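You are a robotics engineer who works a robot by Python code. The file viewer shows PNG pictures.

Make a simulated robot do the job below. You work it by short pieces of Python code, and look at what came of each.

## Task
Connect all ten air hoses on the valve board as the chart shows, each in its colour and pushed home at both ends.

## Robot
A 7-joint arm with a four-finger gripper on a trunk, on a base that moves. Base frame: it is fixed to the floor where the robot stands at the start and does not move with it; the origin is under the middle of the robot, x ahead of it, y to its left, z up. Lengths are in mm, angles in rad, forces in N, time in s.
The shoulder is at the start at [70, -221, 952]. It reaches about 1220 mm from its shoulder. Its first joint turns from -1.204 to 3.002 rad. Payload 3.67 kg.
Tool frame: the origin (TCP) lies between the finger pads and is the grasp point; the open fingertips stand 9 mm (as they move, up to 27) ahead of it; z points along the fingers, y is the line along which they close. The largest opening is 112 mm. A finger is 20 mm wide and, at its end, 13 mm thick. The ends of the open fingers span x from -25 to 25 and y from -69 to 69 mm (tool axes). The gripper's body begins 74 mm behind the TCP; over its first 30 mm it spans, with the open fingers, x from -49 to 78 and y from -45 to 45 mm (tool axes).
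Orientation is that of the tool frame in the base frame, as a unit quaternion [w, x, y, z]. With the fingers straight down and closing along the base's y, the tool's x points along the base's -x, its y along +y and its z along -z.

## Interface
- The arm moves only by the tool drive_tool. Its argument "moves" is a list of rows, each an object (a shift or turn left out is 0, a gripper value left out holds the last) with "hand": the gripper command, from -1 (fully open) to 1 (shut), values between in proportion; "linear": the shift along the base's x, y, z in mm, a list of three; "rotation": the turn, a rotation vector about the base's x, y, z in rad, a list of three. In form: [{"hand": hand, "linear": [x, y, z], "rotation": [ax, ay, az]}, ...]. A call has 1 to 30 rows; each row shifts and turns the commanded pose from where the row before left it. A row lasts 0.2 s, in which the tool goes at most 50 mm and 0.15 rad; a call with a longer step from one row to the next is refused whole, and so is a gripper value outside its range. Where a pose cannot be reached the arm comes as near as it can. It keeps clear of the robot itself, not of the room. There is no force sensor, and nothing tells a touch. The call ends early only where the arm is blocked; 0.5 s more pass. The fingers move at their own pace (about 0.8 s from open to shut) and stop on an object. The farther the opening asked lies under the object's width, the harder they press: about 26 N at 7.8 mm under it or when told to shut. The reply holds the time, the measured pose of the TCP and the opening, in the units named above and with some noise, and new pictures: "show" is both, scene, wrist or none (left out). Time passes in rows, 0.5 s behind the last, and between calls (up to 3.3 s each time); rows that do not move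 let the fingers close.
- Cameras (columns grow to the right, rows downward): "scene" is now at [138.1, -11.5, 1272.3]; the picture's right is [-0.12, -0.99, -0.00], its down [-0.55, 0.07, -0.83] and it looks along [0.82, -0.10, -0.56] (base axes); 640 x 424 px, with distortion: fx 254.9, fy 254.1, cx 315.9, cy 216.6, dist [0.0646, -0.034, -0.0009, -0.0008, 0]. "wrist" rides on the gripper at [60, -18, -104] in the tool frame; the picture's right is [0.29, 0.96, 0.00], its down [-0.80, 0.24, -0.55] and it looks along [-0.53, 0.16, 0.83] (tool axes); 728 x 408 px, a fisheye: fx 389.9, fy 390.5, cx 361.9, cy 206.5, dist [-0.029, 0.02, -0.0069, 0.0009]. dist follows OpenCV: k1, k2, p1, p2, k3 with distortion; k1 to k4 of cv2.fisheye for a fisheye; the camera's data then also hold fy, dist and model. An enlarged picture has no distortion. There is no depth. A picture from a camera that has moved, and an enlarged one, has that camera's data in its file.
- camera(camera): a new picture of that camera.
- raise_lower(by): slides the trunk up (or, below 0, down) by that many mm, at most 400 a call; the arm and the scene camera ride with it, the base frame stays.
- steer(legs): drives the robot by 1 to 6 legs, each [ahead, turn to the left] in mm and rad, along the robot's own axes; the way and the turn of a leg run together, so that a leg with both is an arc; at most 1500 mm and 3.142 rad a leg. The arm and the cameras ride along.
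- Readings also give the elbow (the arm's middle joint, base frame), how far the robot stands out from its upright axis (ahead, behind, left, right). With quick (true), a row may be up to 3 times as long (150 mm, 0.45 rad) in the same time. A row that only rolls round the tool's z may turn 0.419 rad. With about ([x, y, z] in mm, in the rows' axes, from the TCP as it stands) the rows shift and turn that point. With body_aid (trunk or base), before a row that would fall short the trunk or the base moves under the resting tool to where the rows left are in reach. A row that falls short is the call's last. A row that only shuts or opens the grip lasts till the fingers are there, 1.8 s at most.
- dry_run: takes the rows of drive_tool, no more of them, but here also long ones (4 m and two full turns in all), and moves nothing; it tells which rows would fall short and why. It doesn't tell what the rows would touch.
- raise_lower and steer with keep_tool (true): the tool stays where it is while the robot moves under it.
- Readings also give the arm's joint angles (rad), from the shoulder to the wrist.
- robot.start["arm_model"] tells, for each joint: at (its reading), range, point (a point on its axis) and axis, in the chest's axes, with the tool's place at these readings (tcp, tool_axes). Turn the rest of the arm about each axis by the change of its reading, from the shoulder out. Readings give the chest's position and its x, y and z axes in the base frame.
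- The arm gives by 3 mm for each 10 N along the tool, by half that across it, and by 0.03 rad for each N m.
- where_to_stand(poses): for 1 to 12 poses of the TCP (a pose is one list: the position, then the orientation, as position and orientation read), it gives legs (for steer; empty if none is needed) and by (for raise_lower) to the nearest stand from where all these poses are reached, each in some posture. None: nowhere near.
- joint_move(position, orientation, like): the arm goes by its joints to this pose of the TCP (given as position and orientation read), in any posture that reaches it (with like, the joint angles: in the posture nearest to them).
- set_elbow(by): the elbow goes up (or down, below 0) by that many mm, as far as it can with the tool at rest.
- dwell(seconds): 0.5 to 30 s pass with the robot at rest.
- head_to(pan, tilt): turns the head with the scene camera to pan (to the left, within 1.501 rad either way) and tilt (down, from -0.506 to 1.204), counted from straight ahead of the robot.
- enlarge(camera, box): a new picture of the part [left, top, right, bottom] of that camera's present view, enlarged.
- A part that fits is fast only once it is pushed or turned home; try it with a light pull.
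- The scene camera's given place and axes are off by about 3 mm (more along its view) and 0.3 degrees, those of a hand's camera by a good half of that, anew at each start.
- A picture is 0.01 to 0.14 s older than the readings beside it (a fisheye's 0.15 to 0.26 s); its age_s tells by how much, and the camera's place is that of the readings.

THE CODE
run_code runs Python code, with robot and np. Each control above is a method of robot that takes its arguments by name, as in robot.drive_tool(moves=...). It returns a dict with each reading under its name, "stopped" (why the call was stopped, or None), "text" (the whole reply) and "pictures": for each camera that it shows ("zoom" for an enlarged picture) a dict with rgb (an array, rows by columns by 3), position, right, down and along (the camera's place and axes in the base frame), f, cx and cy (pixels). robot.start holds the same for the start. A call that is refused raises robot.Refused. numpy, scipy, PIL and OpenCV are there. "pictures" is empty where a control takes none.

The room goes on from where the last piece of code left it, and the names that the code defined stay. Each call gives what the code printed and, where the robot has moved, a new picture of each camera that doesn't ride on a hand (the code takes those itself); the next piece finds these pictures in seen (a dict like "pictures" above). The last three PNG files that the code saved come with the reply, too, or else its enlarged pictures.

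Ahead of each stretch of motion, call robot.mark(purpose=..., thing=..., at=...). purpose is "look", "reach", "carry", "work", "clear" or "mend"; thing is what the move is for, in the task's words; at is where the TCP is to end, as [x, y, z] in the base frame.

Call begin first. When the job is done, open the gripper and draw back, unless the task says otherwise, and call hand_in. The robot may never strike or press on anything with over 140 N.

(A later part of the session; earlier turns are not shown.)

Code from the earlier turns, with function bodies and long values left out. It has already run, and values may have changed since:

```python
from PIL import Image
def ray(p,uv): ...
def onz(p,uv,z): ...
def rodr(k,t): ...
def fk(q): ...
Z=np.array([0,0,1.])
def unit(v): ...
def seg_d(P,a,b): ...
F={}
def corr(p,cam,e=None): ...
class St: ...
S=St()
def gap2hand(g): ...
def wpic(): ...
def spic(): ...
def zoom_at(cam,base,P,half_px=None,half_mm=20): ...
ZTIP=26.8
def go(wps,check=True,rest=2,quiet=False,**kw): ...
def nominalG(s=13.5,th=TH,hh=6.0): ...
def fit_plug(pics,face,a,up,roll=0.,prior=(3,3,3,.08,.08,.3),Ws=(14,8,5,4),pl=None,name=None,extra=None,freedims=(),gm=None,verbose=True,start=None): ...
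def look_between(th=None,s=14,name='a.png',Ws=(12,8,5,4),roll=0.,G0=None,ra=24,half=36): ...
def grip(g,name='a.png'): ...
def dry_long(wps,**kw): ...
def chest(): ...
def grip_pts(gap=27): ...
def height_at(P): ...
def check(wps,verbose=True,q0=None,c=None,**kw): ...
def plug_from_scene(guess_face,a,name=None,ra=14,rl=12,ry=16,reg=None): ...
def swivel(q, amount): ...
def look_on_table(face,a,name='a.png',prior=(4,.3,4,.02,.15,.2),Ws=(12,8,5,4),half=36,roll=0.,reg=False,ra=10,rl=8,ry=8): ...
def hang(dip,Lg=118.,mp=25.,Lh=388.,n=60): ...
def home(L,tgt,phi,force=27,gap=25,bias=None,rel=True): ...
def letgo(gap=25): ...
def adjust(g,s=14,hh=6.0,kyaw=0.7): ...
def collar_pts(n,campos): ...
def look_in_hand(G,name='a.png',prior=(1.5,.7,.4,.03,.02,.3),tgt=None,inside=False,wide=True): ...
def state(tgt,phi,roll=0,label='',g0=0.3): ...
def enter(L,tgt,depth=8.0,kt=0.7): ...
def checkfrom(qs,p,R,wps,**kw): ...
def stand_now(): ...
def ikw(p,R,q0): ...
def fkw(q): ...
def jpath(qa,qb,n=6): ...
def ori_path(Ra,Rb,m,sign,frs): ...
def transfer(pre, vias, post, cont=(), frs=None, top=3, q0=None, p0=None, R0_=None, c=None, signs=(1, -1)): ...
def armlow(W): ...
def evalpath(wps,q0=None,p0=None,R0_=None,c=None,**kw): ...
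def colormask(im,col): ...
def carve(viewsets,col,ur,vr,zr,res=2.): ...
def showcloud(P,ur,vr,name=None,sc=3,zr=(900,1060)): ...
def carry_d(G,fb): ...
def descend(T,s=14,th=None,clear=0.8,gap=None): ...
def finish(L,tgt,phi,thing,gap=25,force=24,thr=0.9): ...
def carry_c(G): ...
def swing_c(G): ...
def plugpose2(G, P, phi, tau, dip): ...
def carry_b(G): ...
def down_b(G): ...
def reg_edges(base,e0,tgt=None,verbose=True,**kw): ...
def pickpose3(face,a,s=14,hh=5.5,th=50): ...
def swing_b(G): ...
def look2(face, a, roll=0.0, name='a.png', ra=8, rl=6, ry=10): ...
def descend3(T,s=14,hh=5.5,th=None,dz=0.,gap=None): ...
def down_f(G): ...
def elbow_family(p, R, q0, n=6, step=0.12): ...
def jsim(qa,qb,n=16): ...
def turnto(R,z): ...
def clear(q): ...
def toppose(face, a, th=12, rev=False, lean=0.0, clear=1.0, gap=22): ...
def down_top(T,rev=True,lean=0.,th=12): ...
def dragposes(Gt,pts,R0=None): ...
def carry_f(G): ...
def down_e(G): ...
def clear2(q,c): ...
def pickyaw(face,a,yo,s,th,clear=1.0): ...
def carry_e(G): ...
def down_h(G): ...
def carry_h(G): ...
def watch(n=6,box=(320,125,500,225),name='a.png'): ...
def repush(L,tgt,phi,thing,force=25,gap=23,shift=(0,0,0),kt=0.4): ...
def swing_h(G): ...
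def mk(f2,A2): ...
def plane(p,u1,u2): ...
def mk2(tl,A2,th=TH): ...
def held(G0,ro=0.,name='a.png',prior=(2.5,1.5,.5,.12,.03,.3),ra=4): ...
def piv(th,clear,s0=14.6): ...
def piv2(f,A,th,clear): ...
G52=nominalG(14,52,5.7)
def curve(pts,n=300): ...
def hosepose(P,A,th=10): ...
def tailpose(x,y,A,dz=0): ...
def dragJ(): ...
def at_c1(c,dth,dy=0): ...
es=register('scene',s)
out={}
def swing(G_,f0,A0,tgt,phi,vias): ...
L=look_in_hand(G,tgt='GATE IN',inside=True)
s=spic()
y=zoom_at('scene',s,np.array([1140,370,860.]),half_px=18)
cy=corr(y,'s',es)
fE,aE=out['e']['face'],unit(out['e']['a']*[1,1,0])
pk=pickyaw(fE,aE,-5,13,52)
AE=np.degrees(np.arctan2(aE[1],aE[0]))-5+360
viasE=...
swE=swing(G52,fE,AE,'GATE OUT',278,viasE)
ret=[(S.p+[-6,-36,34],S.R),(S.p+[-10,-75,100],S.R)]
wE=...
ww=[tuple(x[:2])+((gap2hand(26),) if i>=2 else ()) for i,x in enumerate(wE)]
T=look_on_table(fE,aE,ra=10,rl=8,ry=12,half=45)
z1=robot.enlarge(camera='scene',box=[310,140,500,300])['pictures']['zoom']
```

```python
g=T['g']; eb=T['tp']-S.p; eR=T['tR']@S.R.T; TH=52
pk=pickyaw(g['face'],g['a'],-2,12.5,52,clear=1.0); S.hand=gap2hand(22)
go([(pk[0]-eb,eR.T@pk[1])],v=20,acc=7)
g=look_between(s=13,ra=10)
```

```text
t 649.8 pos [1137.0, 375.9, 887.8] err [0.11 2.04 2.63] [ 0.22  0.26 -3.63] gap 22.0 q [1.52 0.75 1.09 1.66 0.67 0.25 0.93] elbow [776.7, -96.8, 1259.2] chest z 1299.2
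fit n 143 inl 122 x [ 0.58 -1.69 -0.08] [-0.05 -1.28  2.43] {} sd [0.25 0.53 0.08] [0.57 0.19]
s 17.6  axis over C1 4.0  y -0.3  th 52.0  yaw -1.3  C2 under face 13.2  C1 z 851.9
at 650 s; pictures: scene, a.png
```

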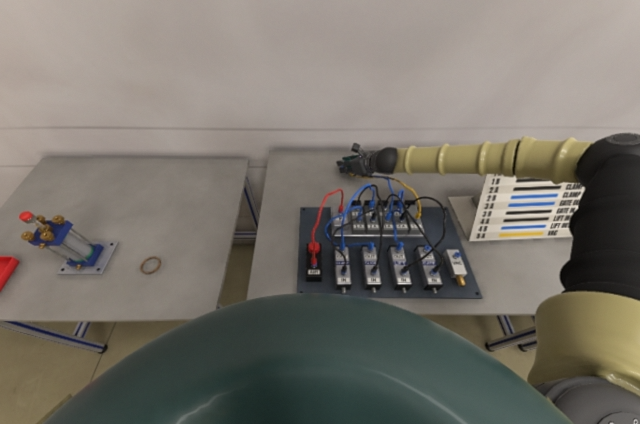

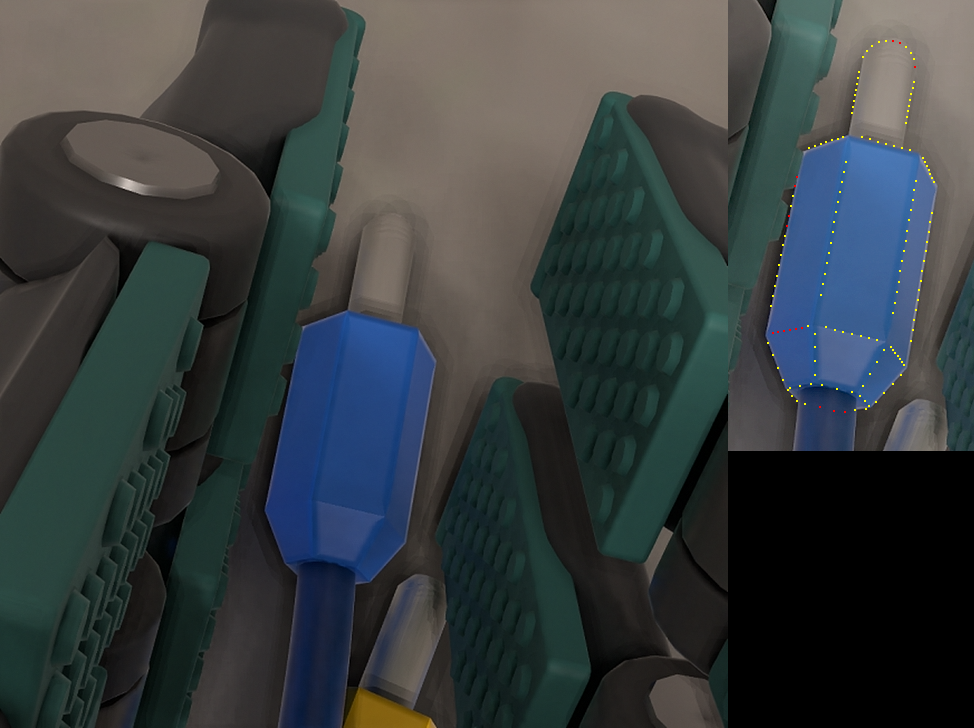

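```python
def hop(adv,dz,dy=0.,lift=2.5,dth=-14):
    c=S.p+S.R@[-25,0,ZTIP]; Rs=S.R.copy(); ya=Rs[:,1]; ah_=unit(np.cross(ya,Z))*np.sign(np.cross(ya,Z)@Rs[:,2])
    def at(cc,dt): R=rodr(ya,np.radians(dt))@Rs; return cc-R@[-25,0,ZTIP],R
    return [at(c+[0,0,lift],dth+2),at(c+ah_*(adv+0.5)+ya*dy+[0,0,lift],dth),at(c+ah_*adv+ya*dy+[0,0,dz],0)]
ws=hop(6.5,-1.9,-0.3); print([np.degrees(np.arcsin(R[2,0])).round(1) for p,R in ws],(ws[-1][0]-S.p).round(1),evalpath(ws)[2])
go(ws,v=15,w=0.10,acc=8,blend=0.15)
g=look_between(s=14,ra=8)
```

```text
[np.float64(39.9), np.float64(37.9), np.float64(51.9)] [ 4.2  5.  -1.9] {'rows': 6, 'miss': 0.1, 'chart': 95, 'low': -22, 'mar': 0.85, 'dq': 0.29, 'elbow': [782, -91, 1258]}
t 651.7 pos [1141.7, 381.2, 886.5] err [0.64 2.35 3.23] [-2.15  1.18 -4.08] gap 22.0 q [1.52 0.74 1.1  1.64 0.69 0.24 0.91] elbow [784.5, -90.4, 1259.6] chest z 1298.4
fit n 158 inl 129 x [-0.03  0.3   0.13] [ 0.48 -1.26  2.45] {} sd [0.19 0.48 0.08] [0.56 0.18]
s 11.0  axis over C1 6.0  y 0.6  th 51.5  yaw -1.3  C2 under face 20.1  C1 z 850.3
at 652 s; pictures: scene, a.png
```

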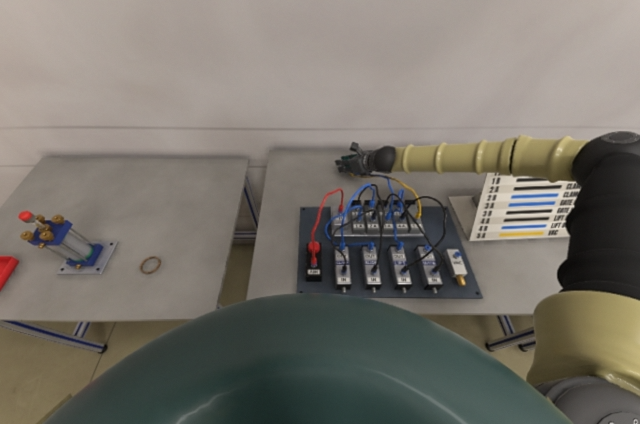

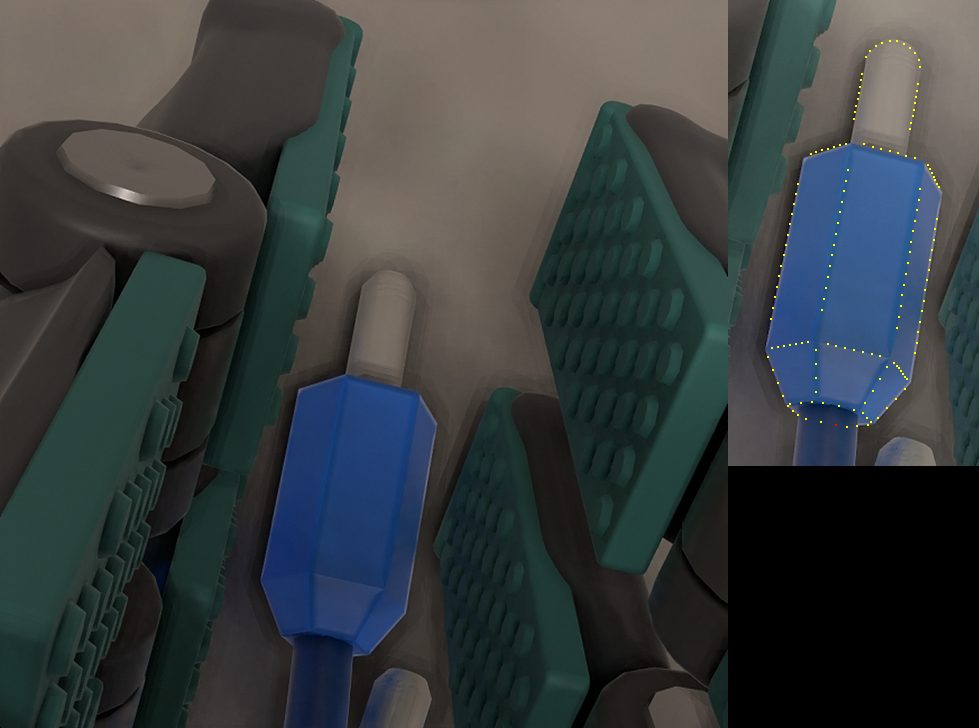

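```python
adjust(g,14.0,6.0)
g['face']=nominalG(13,51.5,6)['face']
G=grip(g); print(np.degrees(G['a'][1]))
w=wpic(); Image.fromarray(w['rgb']).point(lambda v:int(255*(v/255)**0.75)).save('b.png')
```

```text
t 652.4 pos [1139.6, 378.4, 886.9] err [0.1  2.17 3.65] [-2.95  0.83 -2.44] gap 21.7 q [1.52 0.75 1.1  1.65 0.69 0.25 0.91] elbow [779.6, -93.7, 1256.3] chest z 1298.3
t 653.2 pos [1139.6, 378.2, 886.8] err [0.1  1.97 3.55] [-2.95  0.83 -2.44] gap 15.1 q [1.52 0.75 1.09 1.65 0.69 0.24 0.91] elbow [781.2, -93.2, 1257.9] chest z 1298.3
fit n 101 inl 86 x [ 0.24 -0.21 -0.07] [-0.27  1.32 -0.39] {} sd [0.18 0.44 0.09] [0.58 0.19]
s 14.7 hh 5.8 y -0.2 th 51.8 C2 under 16.2
-0.6774236208450014
at 653 s; pictures: scene, a.png, b.png
```

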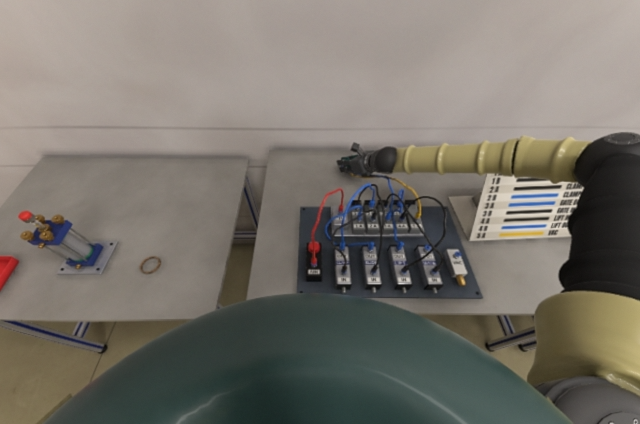

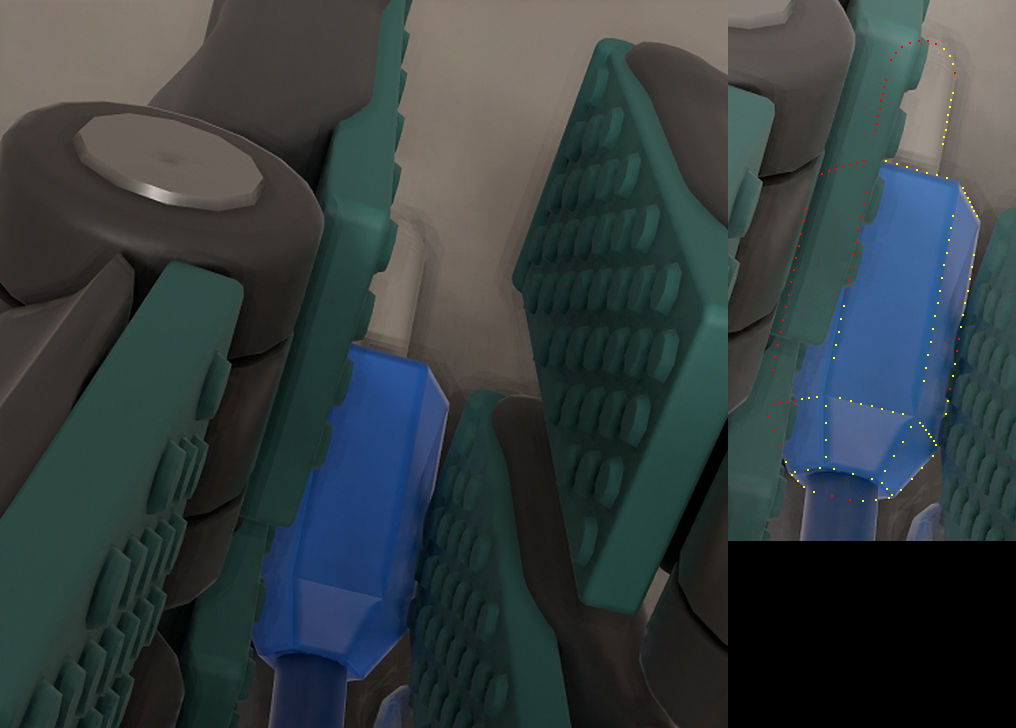

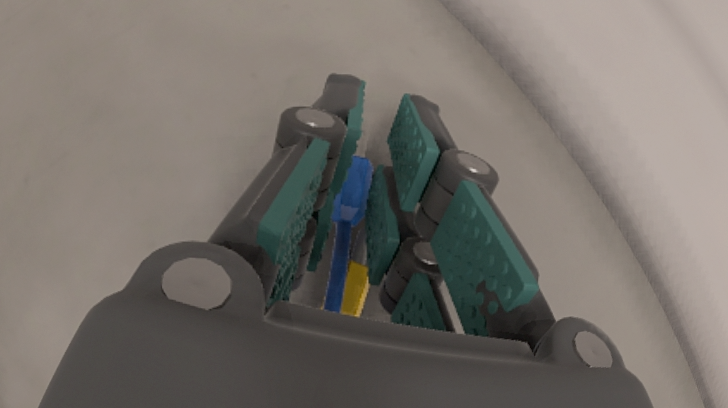

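```python
fnow=S.p+S.R@G['face']; A0=np.degrees(np.arctan2(*(S.R@G['a'])[1::-1]))+360
viasE=[((1080,335,1020),385,36),((985,240,1150),345,64),((880,130,1190),305,84),((797,35,1125),284,90),((790,38,1005),281,90),((782,95,958),279,90)]
swE=swing(G,fnow,A0,'GATE OUT',278,viasE); c3,q3,i3=evalpath(swE); print(i3,q3[-1],dry_long(swE))
assert i3['chart']>35
robot.mark(purpose='carry',thing='blue hose 3A - GATE OUT',at=swE[-1][0].tolist())
go(swE[:6],v=38,rest=1)
z1=robot.enlarge(camera='scene',box=[320,140,520,300])['pictures']['zoom']; Image.fromarray(z1['rgb']).point(lambda v:int(255*(v/255)**0.8)).resize((1280,844),Image.LANCZOS).save('b.png')
w=wpic(); Image.fromarray(w['rgb']).point(lambda v:int(255*(v/255)**0.75)).save('a.png')
```

```text
{'rows': 27, 'miss': 0.1, 'chart': 86, 'low': 0, 'mar': 0.01, 'dq': 0.31, 'elbow': [391, -293, 1110]} [2.92 1.94 0.08 2.15 1.79 1.35 2.  ] (30, 1, 'every row is in reach')
t 660.0 pos [794.8, 12.3, 1028.0] err [-1.05  4.14  2.7 ] [-1.55  3.27  2.24] gap 15.1 q [2.62 1.76 0.43 2.06 2.02 1.39 1.83] elbow [384.9, -320.9, 1210.7] chest z 1302.7
at 660 s; pictures: scene, b.png, a.png
```

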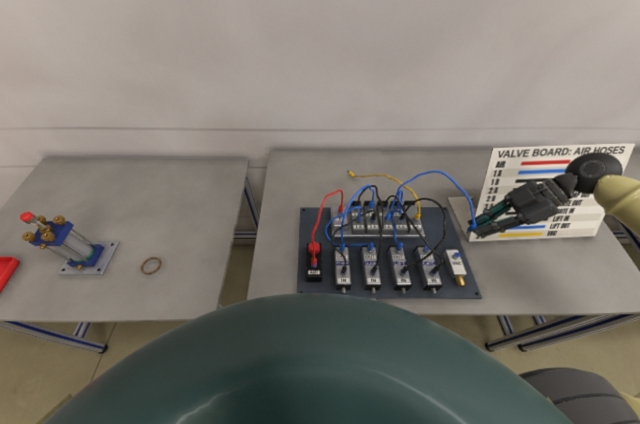

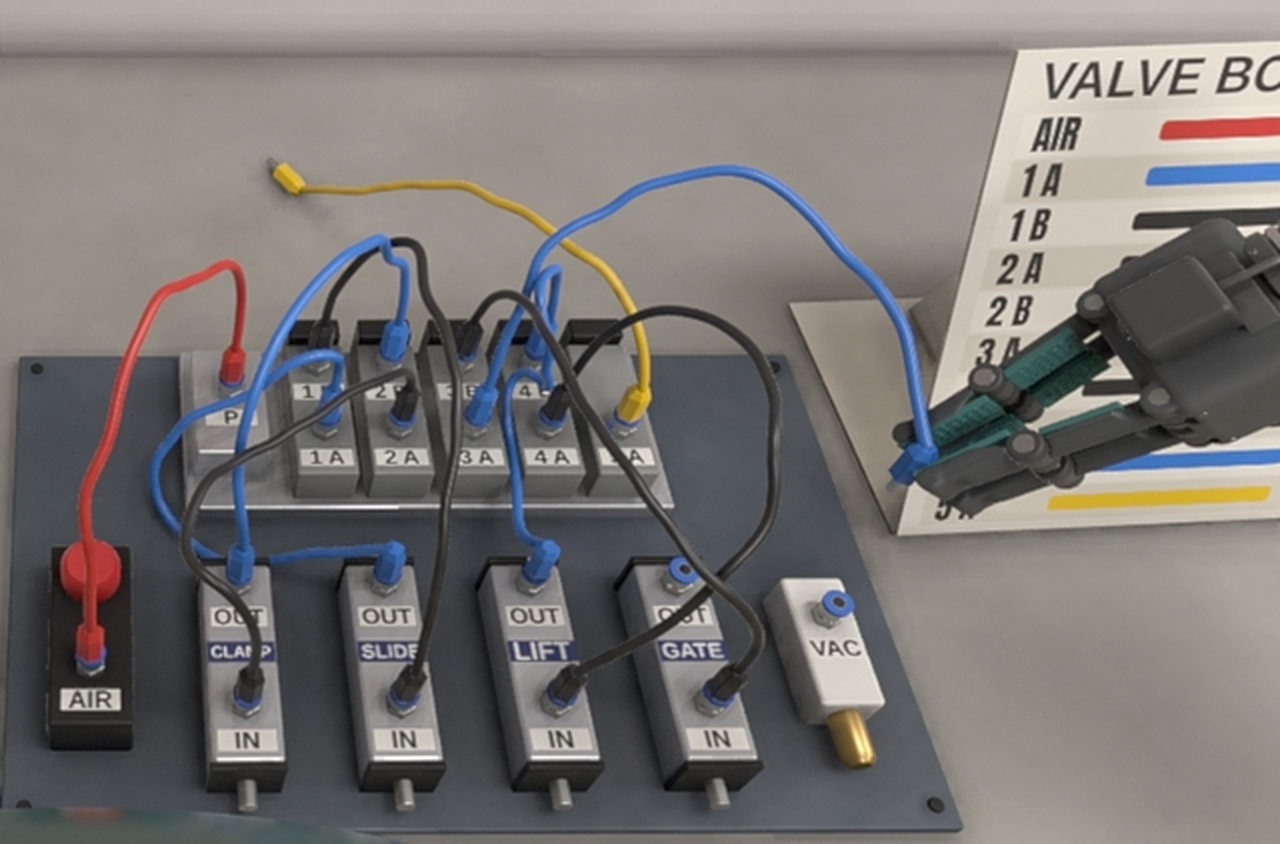

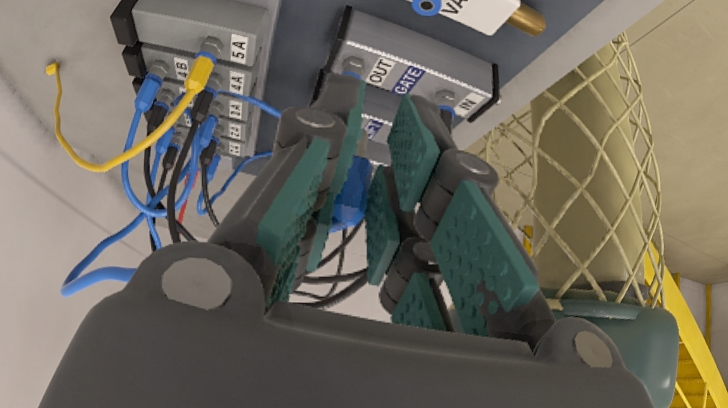

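```python
print(evalpath(swE[6:])[2])
go(swE[6:],v=28)
L=look_in_hand(G,tgt='GATE OUT',prior=(1.5,1.2,.5,.05,.05,.3))
z1=robot.enlarge(camera='scene',box=[320,140,520,300])['pictures']['zoom']; Image.fromarray(z1['rgb']).point(lambda v:int(255*(v/255)**0.8)).resize((1280,844),Image.LANCZOS).save('b.png')
```

```text
{'rows': 5, 'miss': 0.0, 'chart': 86, 'low': 206, 'mar': 0.33, 'dq': 0.17, 'elbow': [461, -317, 1332]}
t 662.6 pos [781.7, 94.6, 959.9] err [-0.38  3.78  3.62] [-1.94  5.58  8.78] gap 15.1 q [2.57 1.49 0.15 2.15 2.1  0.91 1.82] elbow [456.5, -318.1, 1320.5] chest z 1298.3
edges ['GATE IN 26/29', 'GATE OUT 29/35', '4A 21/30', '4B 22/30', '5A 26/34'] e [-0.12 -0.95  0.82 -0.68 -0.22  1.58]
fit n 96 inl 78 x [ 0.15 -0.17 -0.02] [ 0.49  0.13 -2.15] {} sd [0.22 0.52 0.1 ] [0.58 0.2 ]
holes 0 tool-cmd [-0.76  3.88  4.48] [-1.37  5.6   6.48] | tilt [-0.37 -0.59] th 51.3
tip - hole [-1.16  3.78 16.12] face above collar 28.32
at 663 s; pictures: scene, a.png, b.png
```

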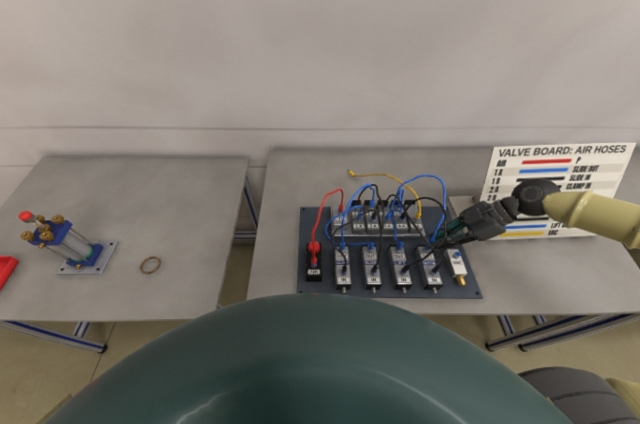

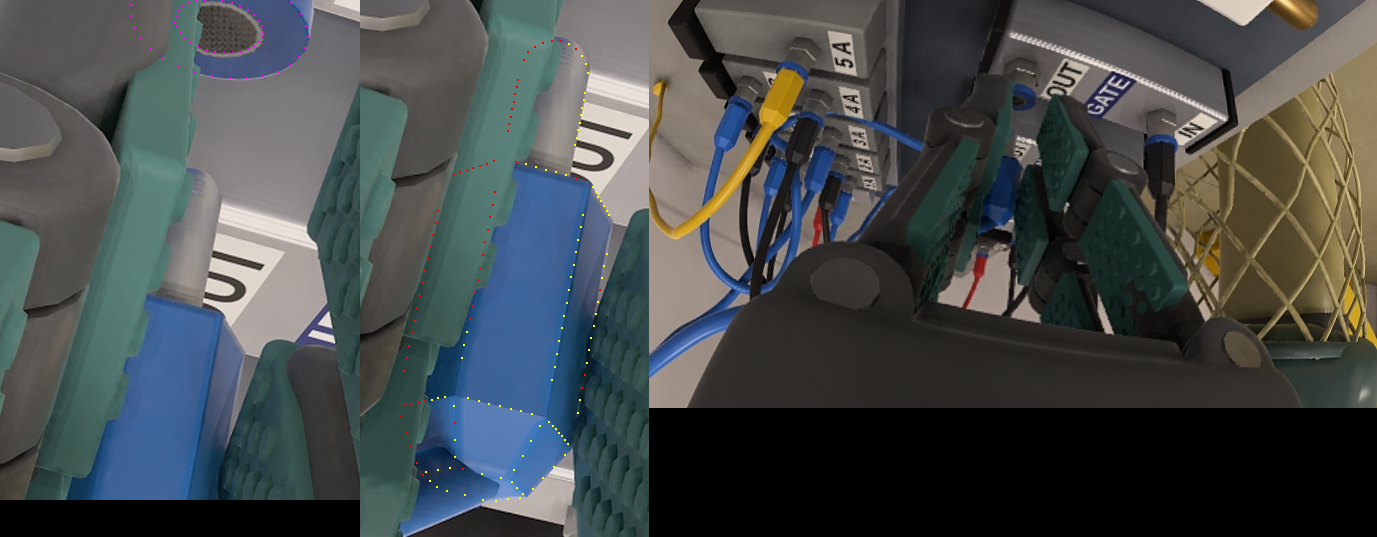

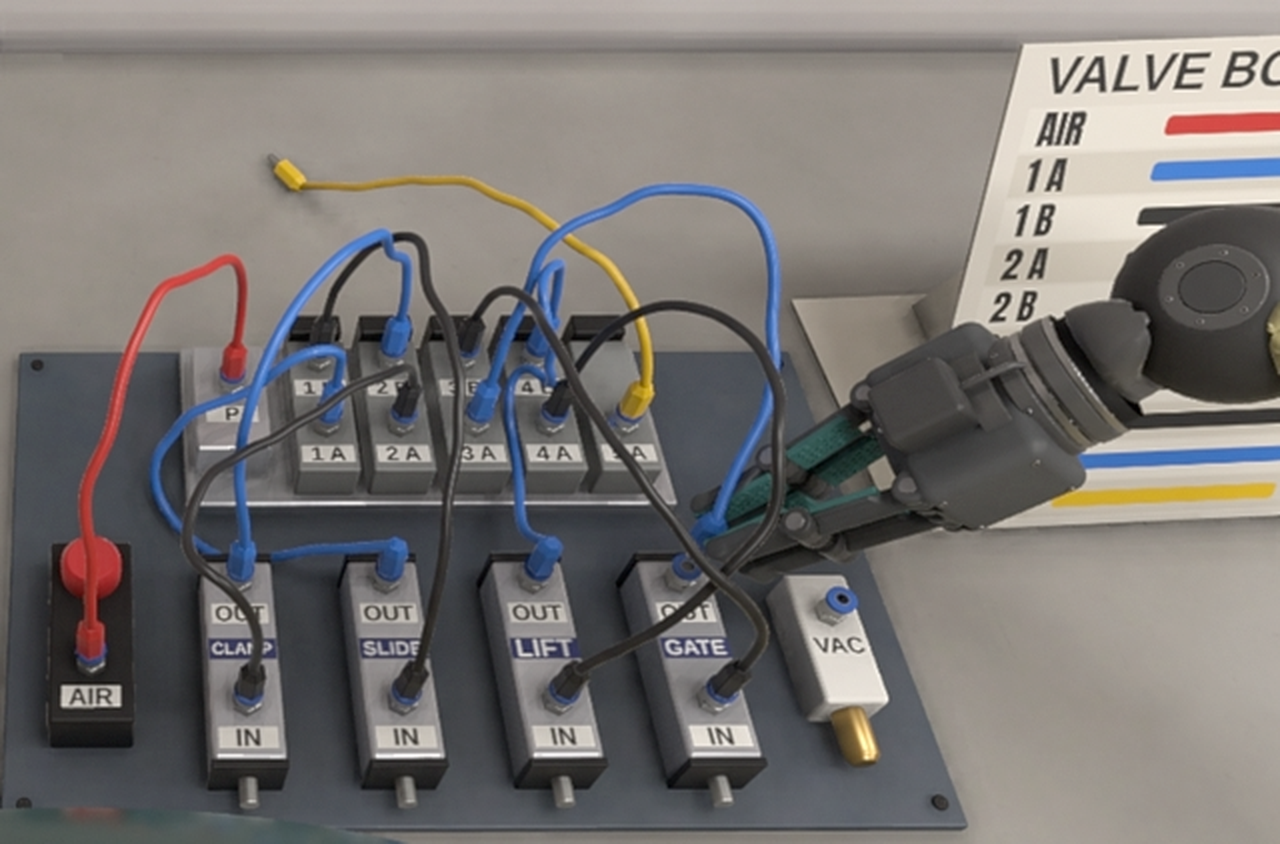

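```python
G=dict(L['g']); tip_t=G['face']+G['a']*12.2
robot.mark(purpose='work',thing='blue hose 3A - GATE OUT, push the plug home',at=(S.p-[0,0,28]).tolist())
p1=S.p+F['GATE OUT']+[0,0,19.5-12.2]-L['tR']@tip_t-L['tp']
go([(p1,S.R)],v=12,w=0.07,acc=6,rest=1)
L=look_in_hand(G,tgt='GATE OUT',name=None)
assert np.linalg.norm((L['tip']-F['GATE OUT'])[:2])<2.8
G=dict(L['g']); enter(L,'GATE OUT'); L=look_in_hand(G,tgt='GATE OUT',inside=True)
```

```text
t 663.4 pos [782.0, 89.8, 950.6] err [-1.24  2.76  3.14] [-3.77  5.5   4.27] gap 15.1 q [2.55 1.48 0.15 2.14 2.11 0.89 1.8 ] elbow [458.2, -318.7, 1320.4] chest z 1298.3
edges ['GATE IN 28/31', 'GATE OUT 25/30', '4A 21/32', '4B 20/29', '5A 28/32'] e [-0.45  0.11  1.54 -1.76  0.32  0.32]
fit n 94 inl 79 x [ 0.08 -0.11  0.02] [0.15 0.07 0.06] {} sd [0.19 0.46 0.09] [0.57 0.2 ]
holes 0 tool-cmd [-1.09  2.56  4.89] [-1.01  6.45  5.6 ] | tilt [-0.47 -0.72] th 51.1
tip - hole [-0.39 -1.25  7.64] face above collar 19.84
t 664.9 pos [782.7, 91.1, 940.3] err [-0.93  2.81  4.68] [5.48 8.37 6.56] gap 15.1 q [2.48 1.44 0.18 2.13 2.15 0.85 1.75] elbow [471.7, -315.2, 1334.1] chest z 1298.3
edges ['LIFT OUT 2/4', 'GATE IN 19/20', 'GATE OUT 25/27', '4A 26/29', '4B 19/31', '5A 29/33'] e [ 0.67 -1.23  2.13 -2.19  1.07  1.84]
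fit n 90 inl 67 x [-0.14 -0.07  0.05] [-1.27  0.21 -0.12] {} sd [0.17 0.45 0.09] [0.6  0.23]
holes 1 tool-cmd [-0.58  1.69  6.17] [7.21 8.53 9.49] | tilt [-0.98  0.97] th 52.4
tip - hole [ 0.11 -0.09 -2.51] face above collar 9.69
at 665 s; pictures: scene, a.png
```

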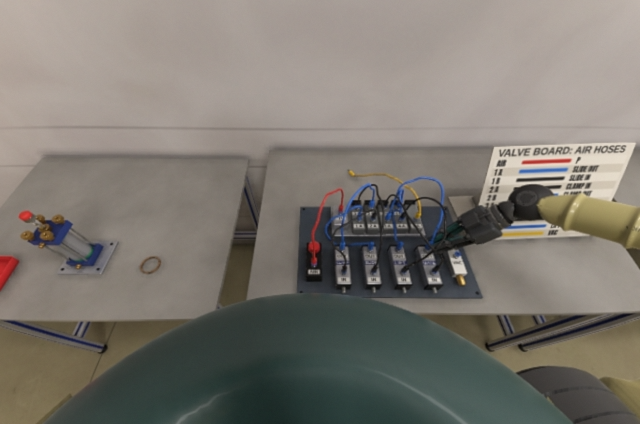

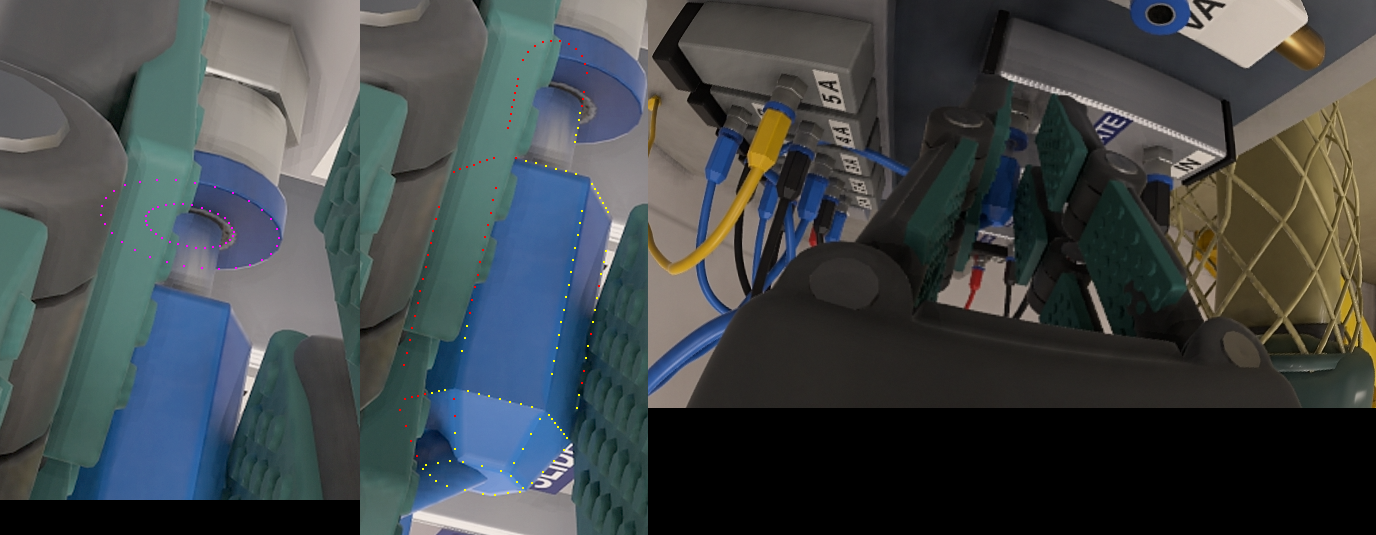

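```python
finish(L,'GATE OUT',278,'blue hose 3A - GATE OUT',gap=22,force=24,thr=0.6)
z1=robot.enlarge(camera='scene',box=[370,160,510,280])['pictures']['zoom']; Image.fromarray(z1['rgb']).point(lambda v:int(255*(v/255)**0.75)).resize((1280,844),Image.LANCZOS).save('b.png')
```

```text
t 666.3 pos [783.0, 91.8, 930.6] err [-0.37  1.99  9.39] [17.61  2.53 10.93] gap 15.1 q [2.44 1.42 0.19 2.12 2.15 0.81 1.73] elbow [482.6, -310.2, 1338.9] chest z 1298.0
push gap -0.04 inl 67 tool-cmd [-0.58  0.76 10.71] rot [21.    3.41 10.17] face in tool [-11.88   0.13  34.74]
t 667.4 pos [783.0, 89.4, 928.3] err [-0.48  0.67  2.71] [-1.07  0.27 -0.67] gap 21.5 q [2.44 1.42 0.18 2.13 2.15 0.81 1.74] elbow [482.9, -311.0, 1338.6] chest z 1298.0
released gap -0.37 inl 100 tool-cmd [0.24 1.61 2.49] rot [ 0.77 -2.24 -2.08] face in tool [-14.39   1.45  32.18]
at 667 s; pictures: scene, a.png, b.png
```

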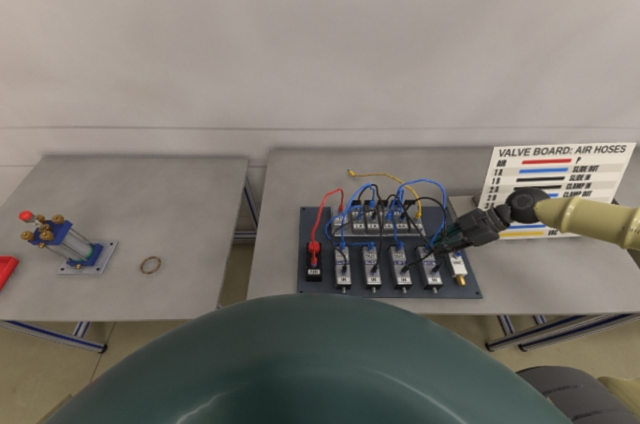

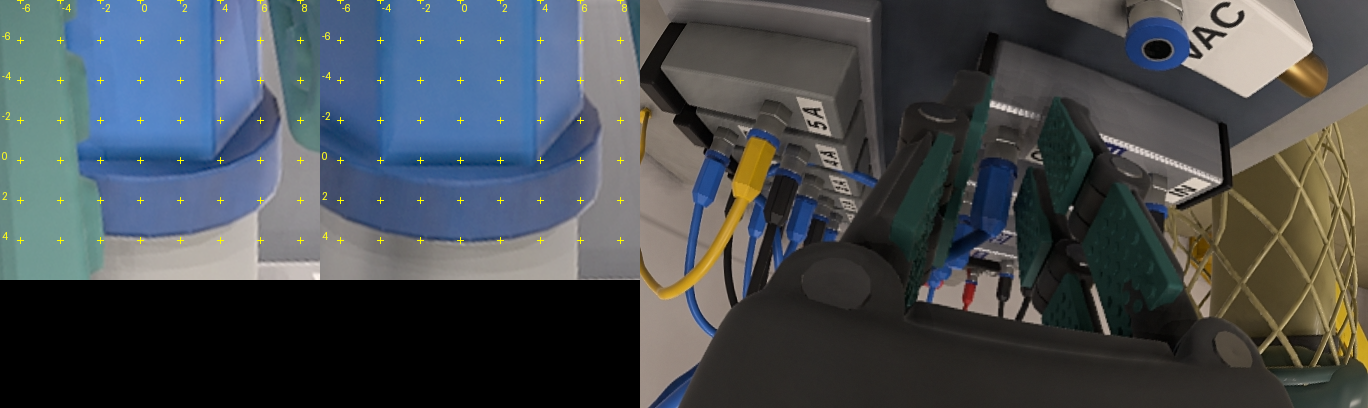

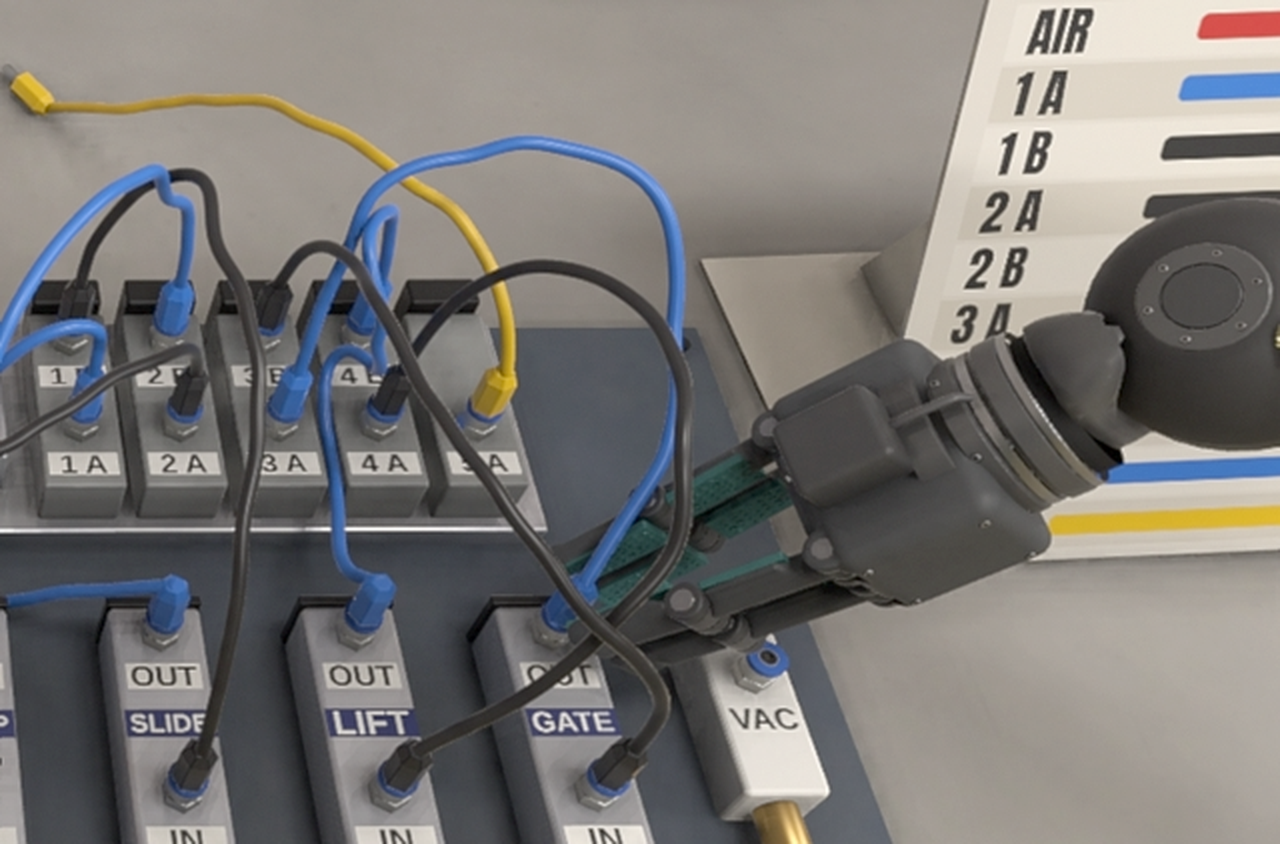

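```python
gY=plug_from_scene(out['Y']['face'],out['Y']['a'],name='a.png',reg=es,ra=10,rl=8,ry=12)
fY,aY=gY['face'],unit(gY['a']*[1,1,0])
pk=pickyaw(fY,aY,3,13,52); AY=np.degrees(np.arctan2(aY[1],aY[0]))+3+360
viasY=[((1075,305,1010),380,34),((985,200,1150),342,64),((885,85,1175),305,84),((790,15,1090),284,90),((772,28,980),280,90)]
swY=swing(G52,fY,AY,'VAC',278,viasY)
ret=[(S.p+[0,-32,25],S.R),(S.p+[0,-88,65],S.R),(S.p+[5,-100,170],S.R)]
wY=transfer(ret,[(820,60,1205),(940,210,1215),(1060,310,1110)],[(pk[0]+[-5,0,110],pk[1]),(pk[0]+[0,0,50],pk[1])],cont=[[pk]+swY],top=3)
print(dry_long(wY+[pk]+swY))
```

```text
fit n 149 inl 144 x [-0.11 -0.    0.3 ] [ 0.13 -2.02  0.39] {} sd [0.23 0.2  0.18] [0.48 0.6 ]
face [1130.9   357.77  856.23] az 39.7
80 -1 [ 0.1   0.38 -0.92] [1.61 0.83 1.06 1.79 0.59 0.34 1.08] {'rows': 25, 'miss': 0.1, 'chart': 75, 'low': 29, 'mar': 0.28, 'dq': 0.31, 'elbow': [756, -131, 1296]} [{'rows': 26, 'miss': 0.1, 'chart': 99, 'low': -10, 'mar': 0.26, 'dq': 0.24, 'elbow': [346, -309, 1145]}]
85 -1 [-0.18 -0.11 -0.98] [1.57 0.85 1.12 1.79 0.64 0.36 1.  ] {'rows': 28, 'miss': 0.1, 'chart': 75, 'low': 26, 'mar': 0.35, 'dq': 0.26, 'elbow': [751, -136, 1282]} [{'rows': 26, 'miss': 0.1, 'chart': 98, 'low': -13, 'mar': 0.44, 'dq': 0.21, 'elbow': [363, -325, 1220]}]
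99 -1 [ 0.34  0.73 -0.6 ] [ 2.08  0.19  0.1   1.79  2.27 -0.58  0.12] {'rows': 26, 'miss': 0.1, 'chart': 75, 'low': 69, 'mar': 0.18, 'dq': 0.26, 'elbow': [816, 147, 1516]} [{'rows': 26, 'miss': 0.2, 'chart': 99, 'low': 29, 'mar': 0.0, 'dq': 0.2, 'elbow': [520, -258, 1500]}]
(55, 2, 'every row is in reach')
at 667 s; pictures: scene, a.png
```

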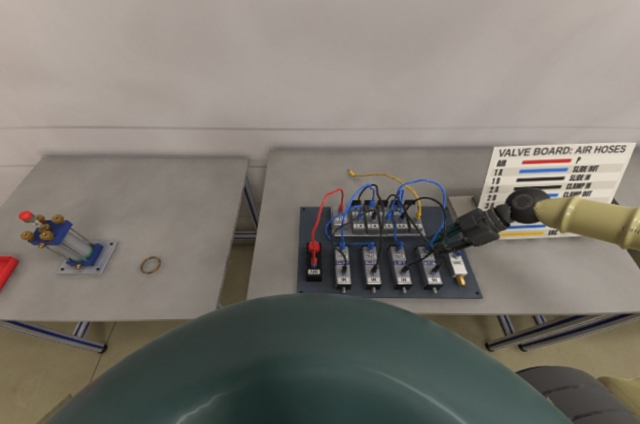

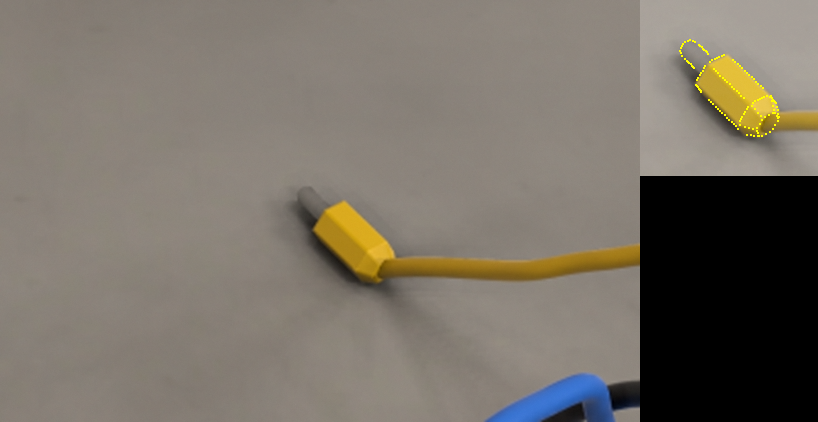

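```python
cg=corr(z1,'s',es)
EP=curve([(298,368),(325,295),(350,235),(385,182),(440,160),(500,148),(540,142),(600,158),(655,190),(678,245),(676,330),(670,420),(645,490),(588,578)],60)/2
A_=F['3A']+[0,0,26]; B_=F['GATE OUT']+[0,0,26]; u_=unit(B_-A_); side=unit(np.cross(u_,Z)); side*=np.sign(side[0])
for lean in (10,20,30,40,50):
    up_=unit(np.cross(side,u_)); up_*=np.sign(up_[2]); dirn=np.cos(np.radians(lean))*up_+np.sin(np.radians(lean))*side; n_=np.cross(u_,dirn); P=[]
    for px in EP:
        o,d=ray(cg,px); P.append(o+d*((A_-o)@n_)/(d@n_))
    P=np.array(P); print(lean,np.linalg.norm(np.diff(P,axis=0),axis=1).sum().round(),P[P[:,2].argmax()].round(),P[P[:,0].argmax()].round())
    if lean==30: earch=P
for wv in (wY,):
    c0,q0_,i0=evalpath(wv+[pk]); c_,Rb=chest(); x,Rq,pts,_=fk(q0_[-1]); W=pts@Rb.T+c_; print(W[3].round(),W[5].round(),'forearm to arch',seg_d(earch,W[3],W[5]).min().round())
```

```text
10 410.0 [ 845.  157. 1112.] [ 886.  228. 1044.]
20 386.0 [ 866.  145. 1090.] [ 900.  218. 1042.]
30 374.0 [ 885.  135. 1071.] [ 913.  209. 1034.]
40 371.0 [ 902.  126. 1054.] [ 925.  204. 1021.]
50 376.0 [ 919.  117. 1037.] [ 937.  183. 1018.]
[ 757. -126. 1254.] [ 989.  227. 1023.] forearm to arch 38.0
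at 667 s; pictures: none, as the robot has not moved
```

```python
robot.mark(purpose='clear',thing='blue hose 3A - GATE OUT',at=ret[1][0].tolist())
go(ret[:2],v=26,rest=0)
z1=robot.enlarge(camera='scene',box=[370,160,510,280])['pictures']['zoom']; Image.fromarray(z1['rgb']).point(lambda v:int(255*(v/255)**0.75)).save('b.png')
```

```text
t 669.1 pos [783.3, 2.2, 994.2] err [-0.18  1.47  3.61] [0.25 0.78 2.42] gap 21.5 q [2.52 1.82 0.5  2.06 1.97 1.36 1.83] elbow [359.9, -317.7, 1187.8] chest z 1297.8
at 669 s; pictures: scene, b.png
```

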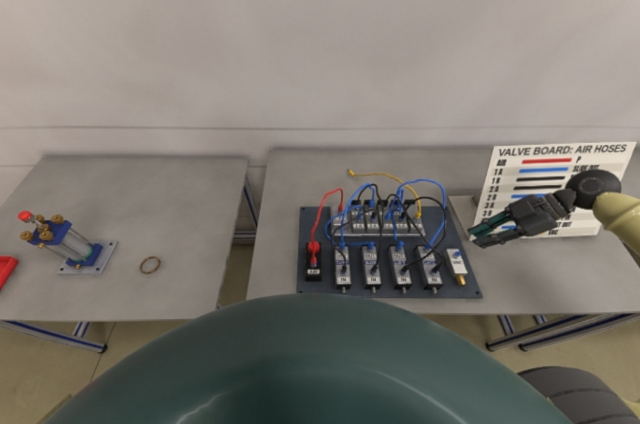

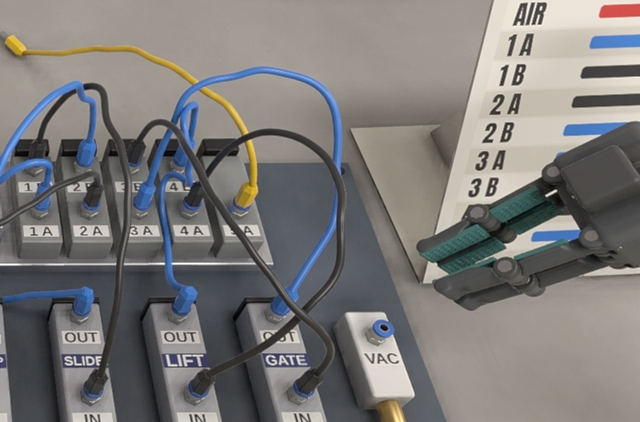

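```python
robot.mark(purpose='reach',thing='yellow hose 5A - VAC, loose plug',at=pk[0].tolist())
ww=[tuple(x[:2])+(gap2hand(26),) for x in wY[2:]]; print(evalpath(wY[2:])[2])
go(ww)
T=look_on_table(fY,aY,ra=10,rl=8,ry=12,half=45)
```

```text
{'rows': 23, 'miss': 0.1, 'chart': 110, 'low': 29, 'mar': 0.31, 'dq': 0.3, 'elbow': [756, -131, 1295]}
t 674.8 pos [1115.7, 345.1, 938.0] err [-1.06 -0.41  1.1 ] [ 4.51  3.15 -4.58] gap 26.7 q [1.62 0.83 1.05 1.8  0.58 0.34 1.1 ] elbow [757.1, -127.3, 1298.3] chest z 1298.1
fit n 152 inl 133 x [-0.08  0.05 -0.08] [ 0.11 -0.17  1.85] {} sd [0.1  0.28 0.05] [0.56 0.22]
face [1130.16  356.98  856.31] az 39.9 dip -0.1 tool-cmd [-2.06  0.64  2.06] [ 1.77  3.01 -3.37]
at 675 s; pictures: scene, a.png
```

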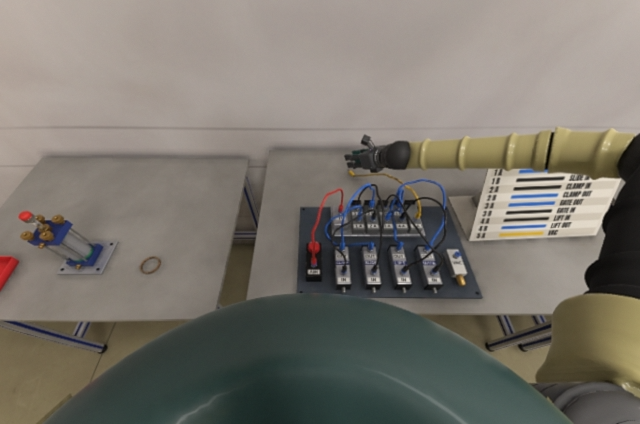

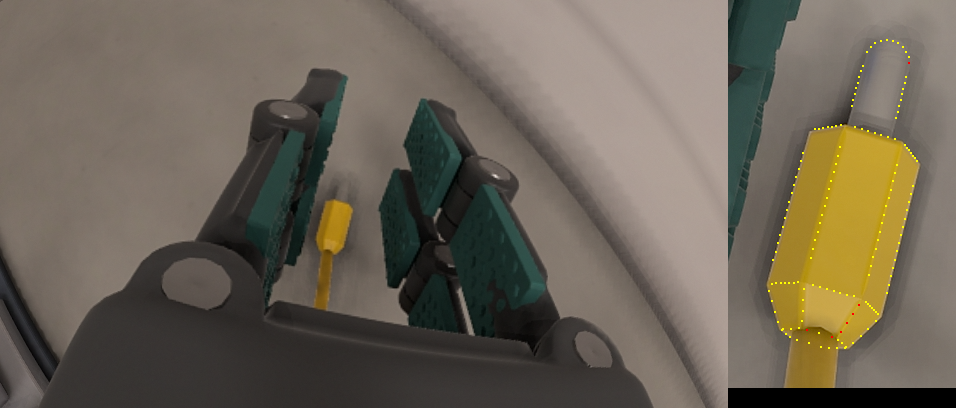

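```python
g=T['g']; eb=T['tp']-S.p; eR=T['tR']@S.R.T; TH=52
pk=pickyaw(g['face'],g['a'],1,11.0,52,clear=0.2); S.hand=gap2hand(22)
go([(pk[0]-eb,eR.T@pk[1])],v=20,acc=7)
g=look_between(s=13,ra=10)
```

```text
t 676.3 pos [1119.0, 345.7, 886.1] err [-0.45  0.16  2.06] [-1.01 -8.22 -3.65] gap 21.6 q [1.48 0.82 1.14 1.74 0.45 0.36 1.15] elbow [758.5, -124.0, 1249.8] chest z 1298.1
fit n 98 inl 75 x [-1.48  3.71 -0.41] [-0.33 -0.79  0.88] {} sd [0.4  0.85 0.11] [0.68 0.24]
s 19.5  axis over C1 9.5  y -2.3  th 52.3  yaw 3.2  C2 under face 11.2  C1 z 849.2
at 676 s; pictures: scene, a.png
```

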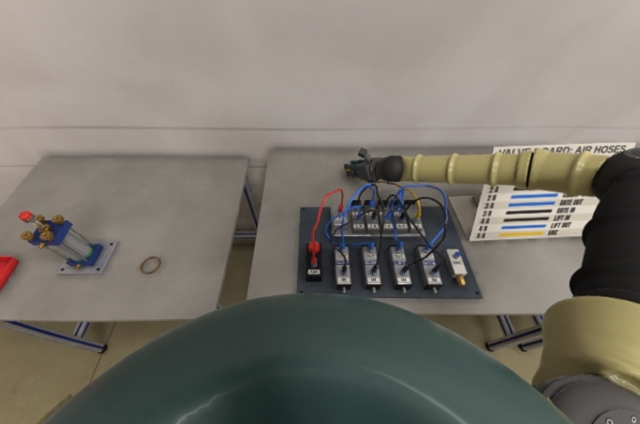

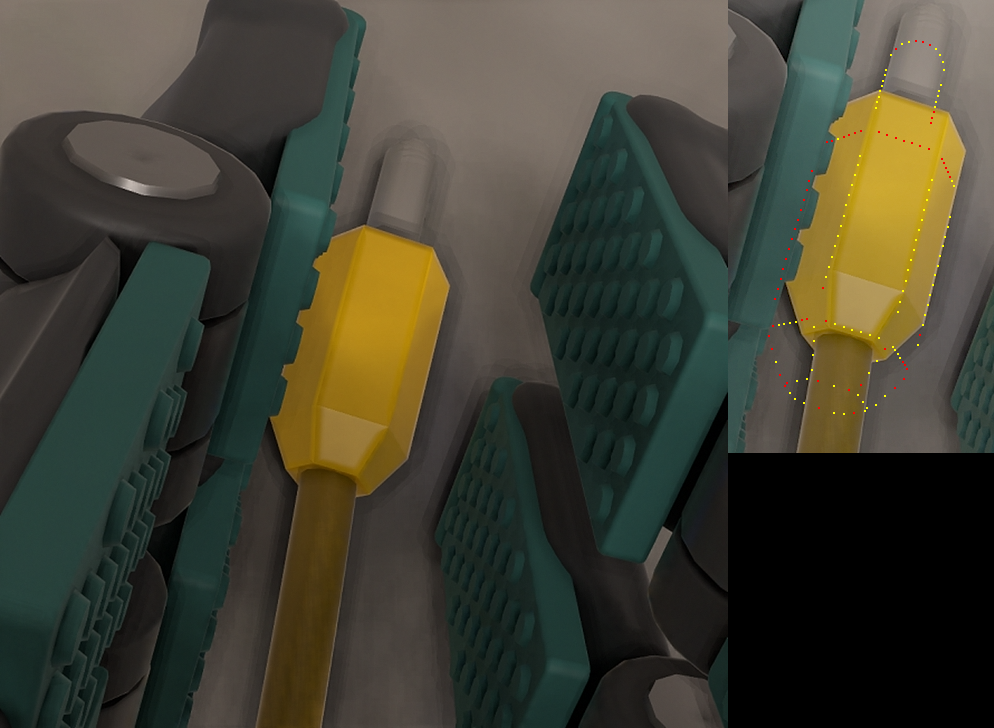

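```python
g=look_between(s=27,ra=10)
```

```text
fit n 137 inl 116 x [ 0.45 -0.13 -0.36] [-0.56 -1.46  2.7 ] {} sd [0.33 0.61 0.08] [0.53 0.19]
s 26.4  axis over C1 5.7  y -1.3  th 52.6  yaw 2.5  C2 under face 4.0  C1 z 849.2
at 676 s; pictures: a.png
```

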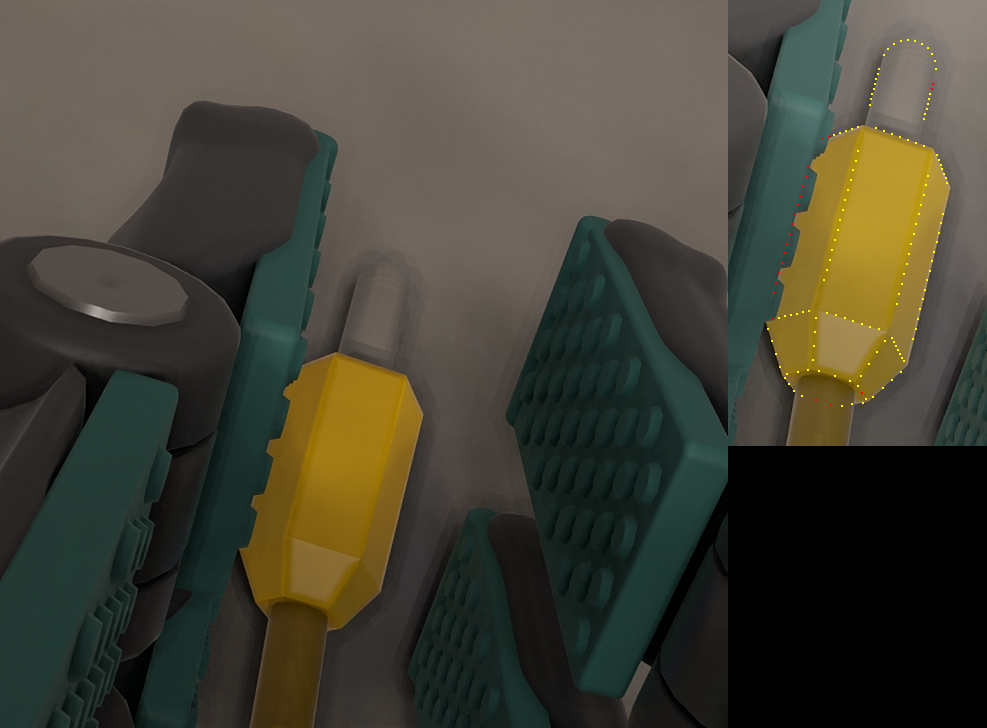

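```python
ws=hop(13.0,0.3,-1.2,lift=3.0,dth=-16); S.hand=gap2hand(25); print(evalpath(ws)[2])
go(ws,v=15,w=0.10,acc=8,blend=0.15)
g=look_between(s=15,ra=14)
```

```text
{'rows': 6, 'miss': 0.1, 'chart': 98, 'low': -23, 'mar': 0.78, 'dq': 0.33, 'elbow': [765, -114, 1250]}
t 678.4 pos [1129.0, 357.1, 886.7] err [0.54 2.12 2.36] [-2.8   1.59 -7.69] gap 25.0 q [1.49 0.79 1.12 1.72 0.47 0.36 1.16] elbow [768.3, -113.0, 1251.2] chest z 1298.1
fit n 144 inl 134 x [-0.53  0.06  0.06] [ 0.45  1.85 -2.34] {} sd [0.19 0.47 0.08] [0.58 0.17]
s 9.5  axis over C1 5.8  y 1.3  th 51.6  yaw 1.8  C2 under face 21.5  C1 z 849.6
at 678 s; pictures: scene, a.png
```

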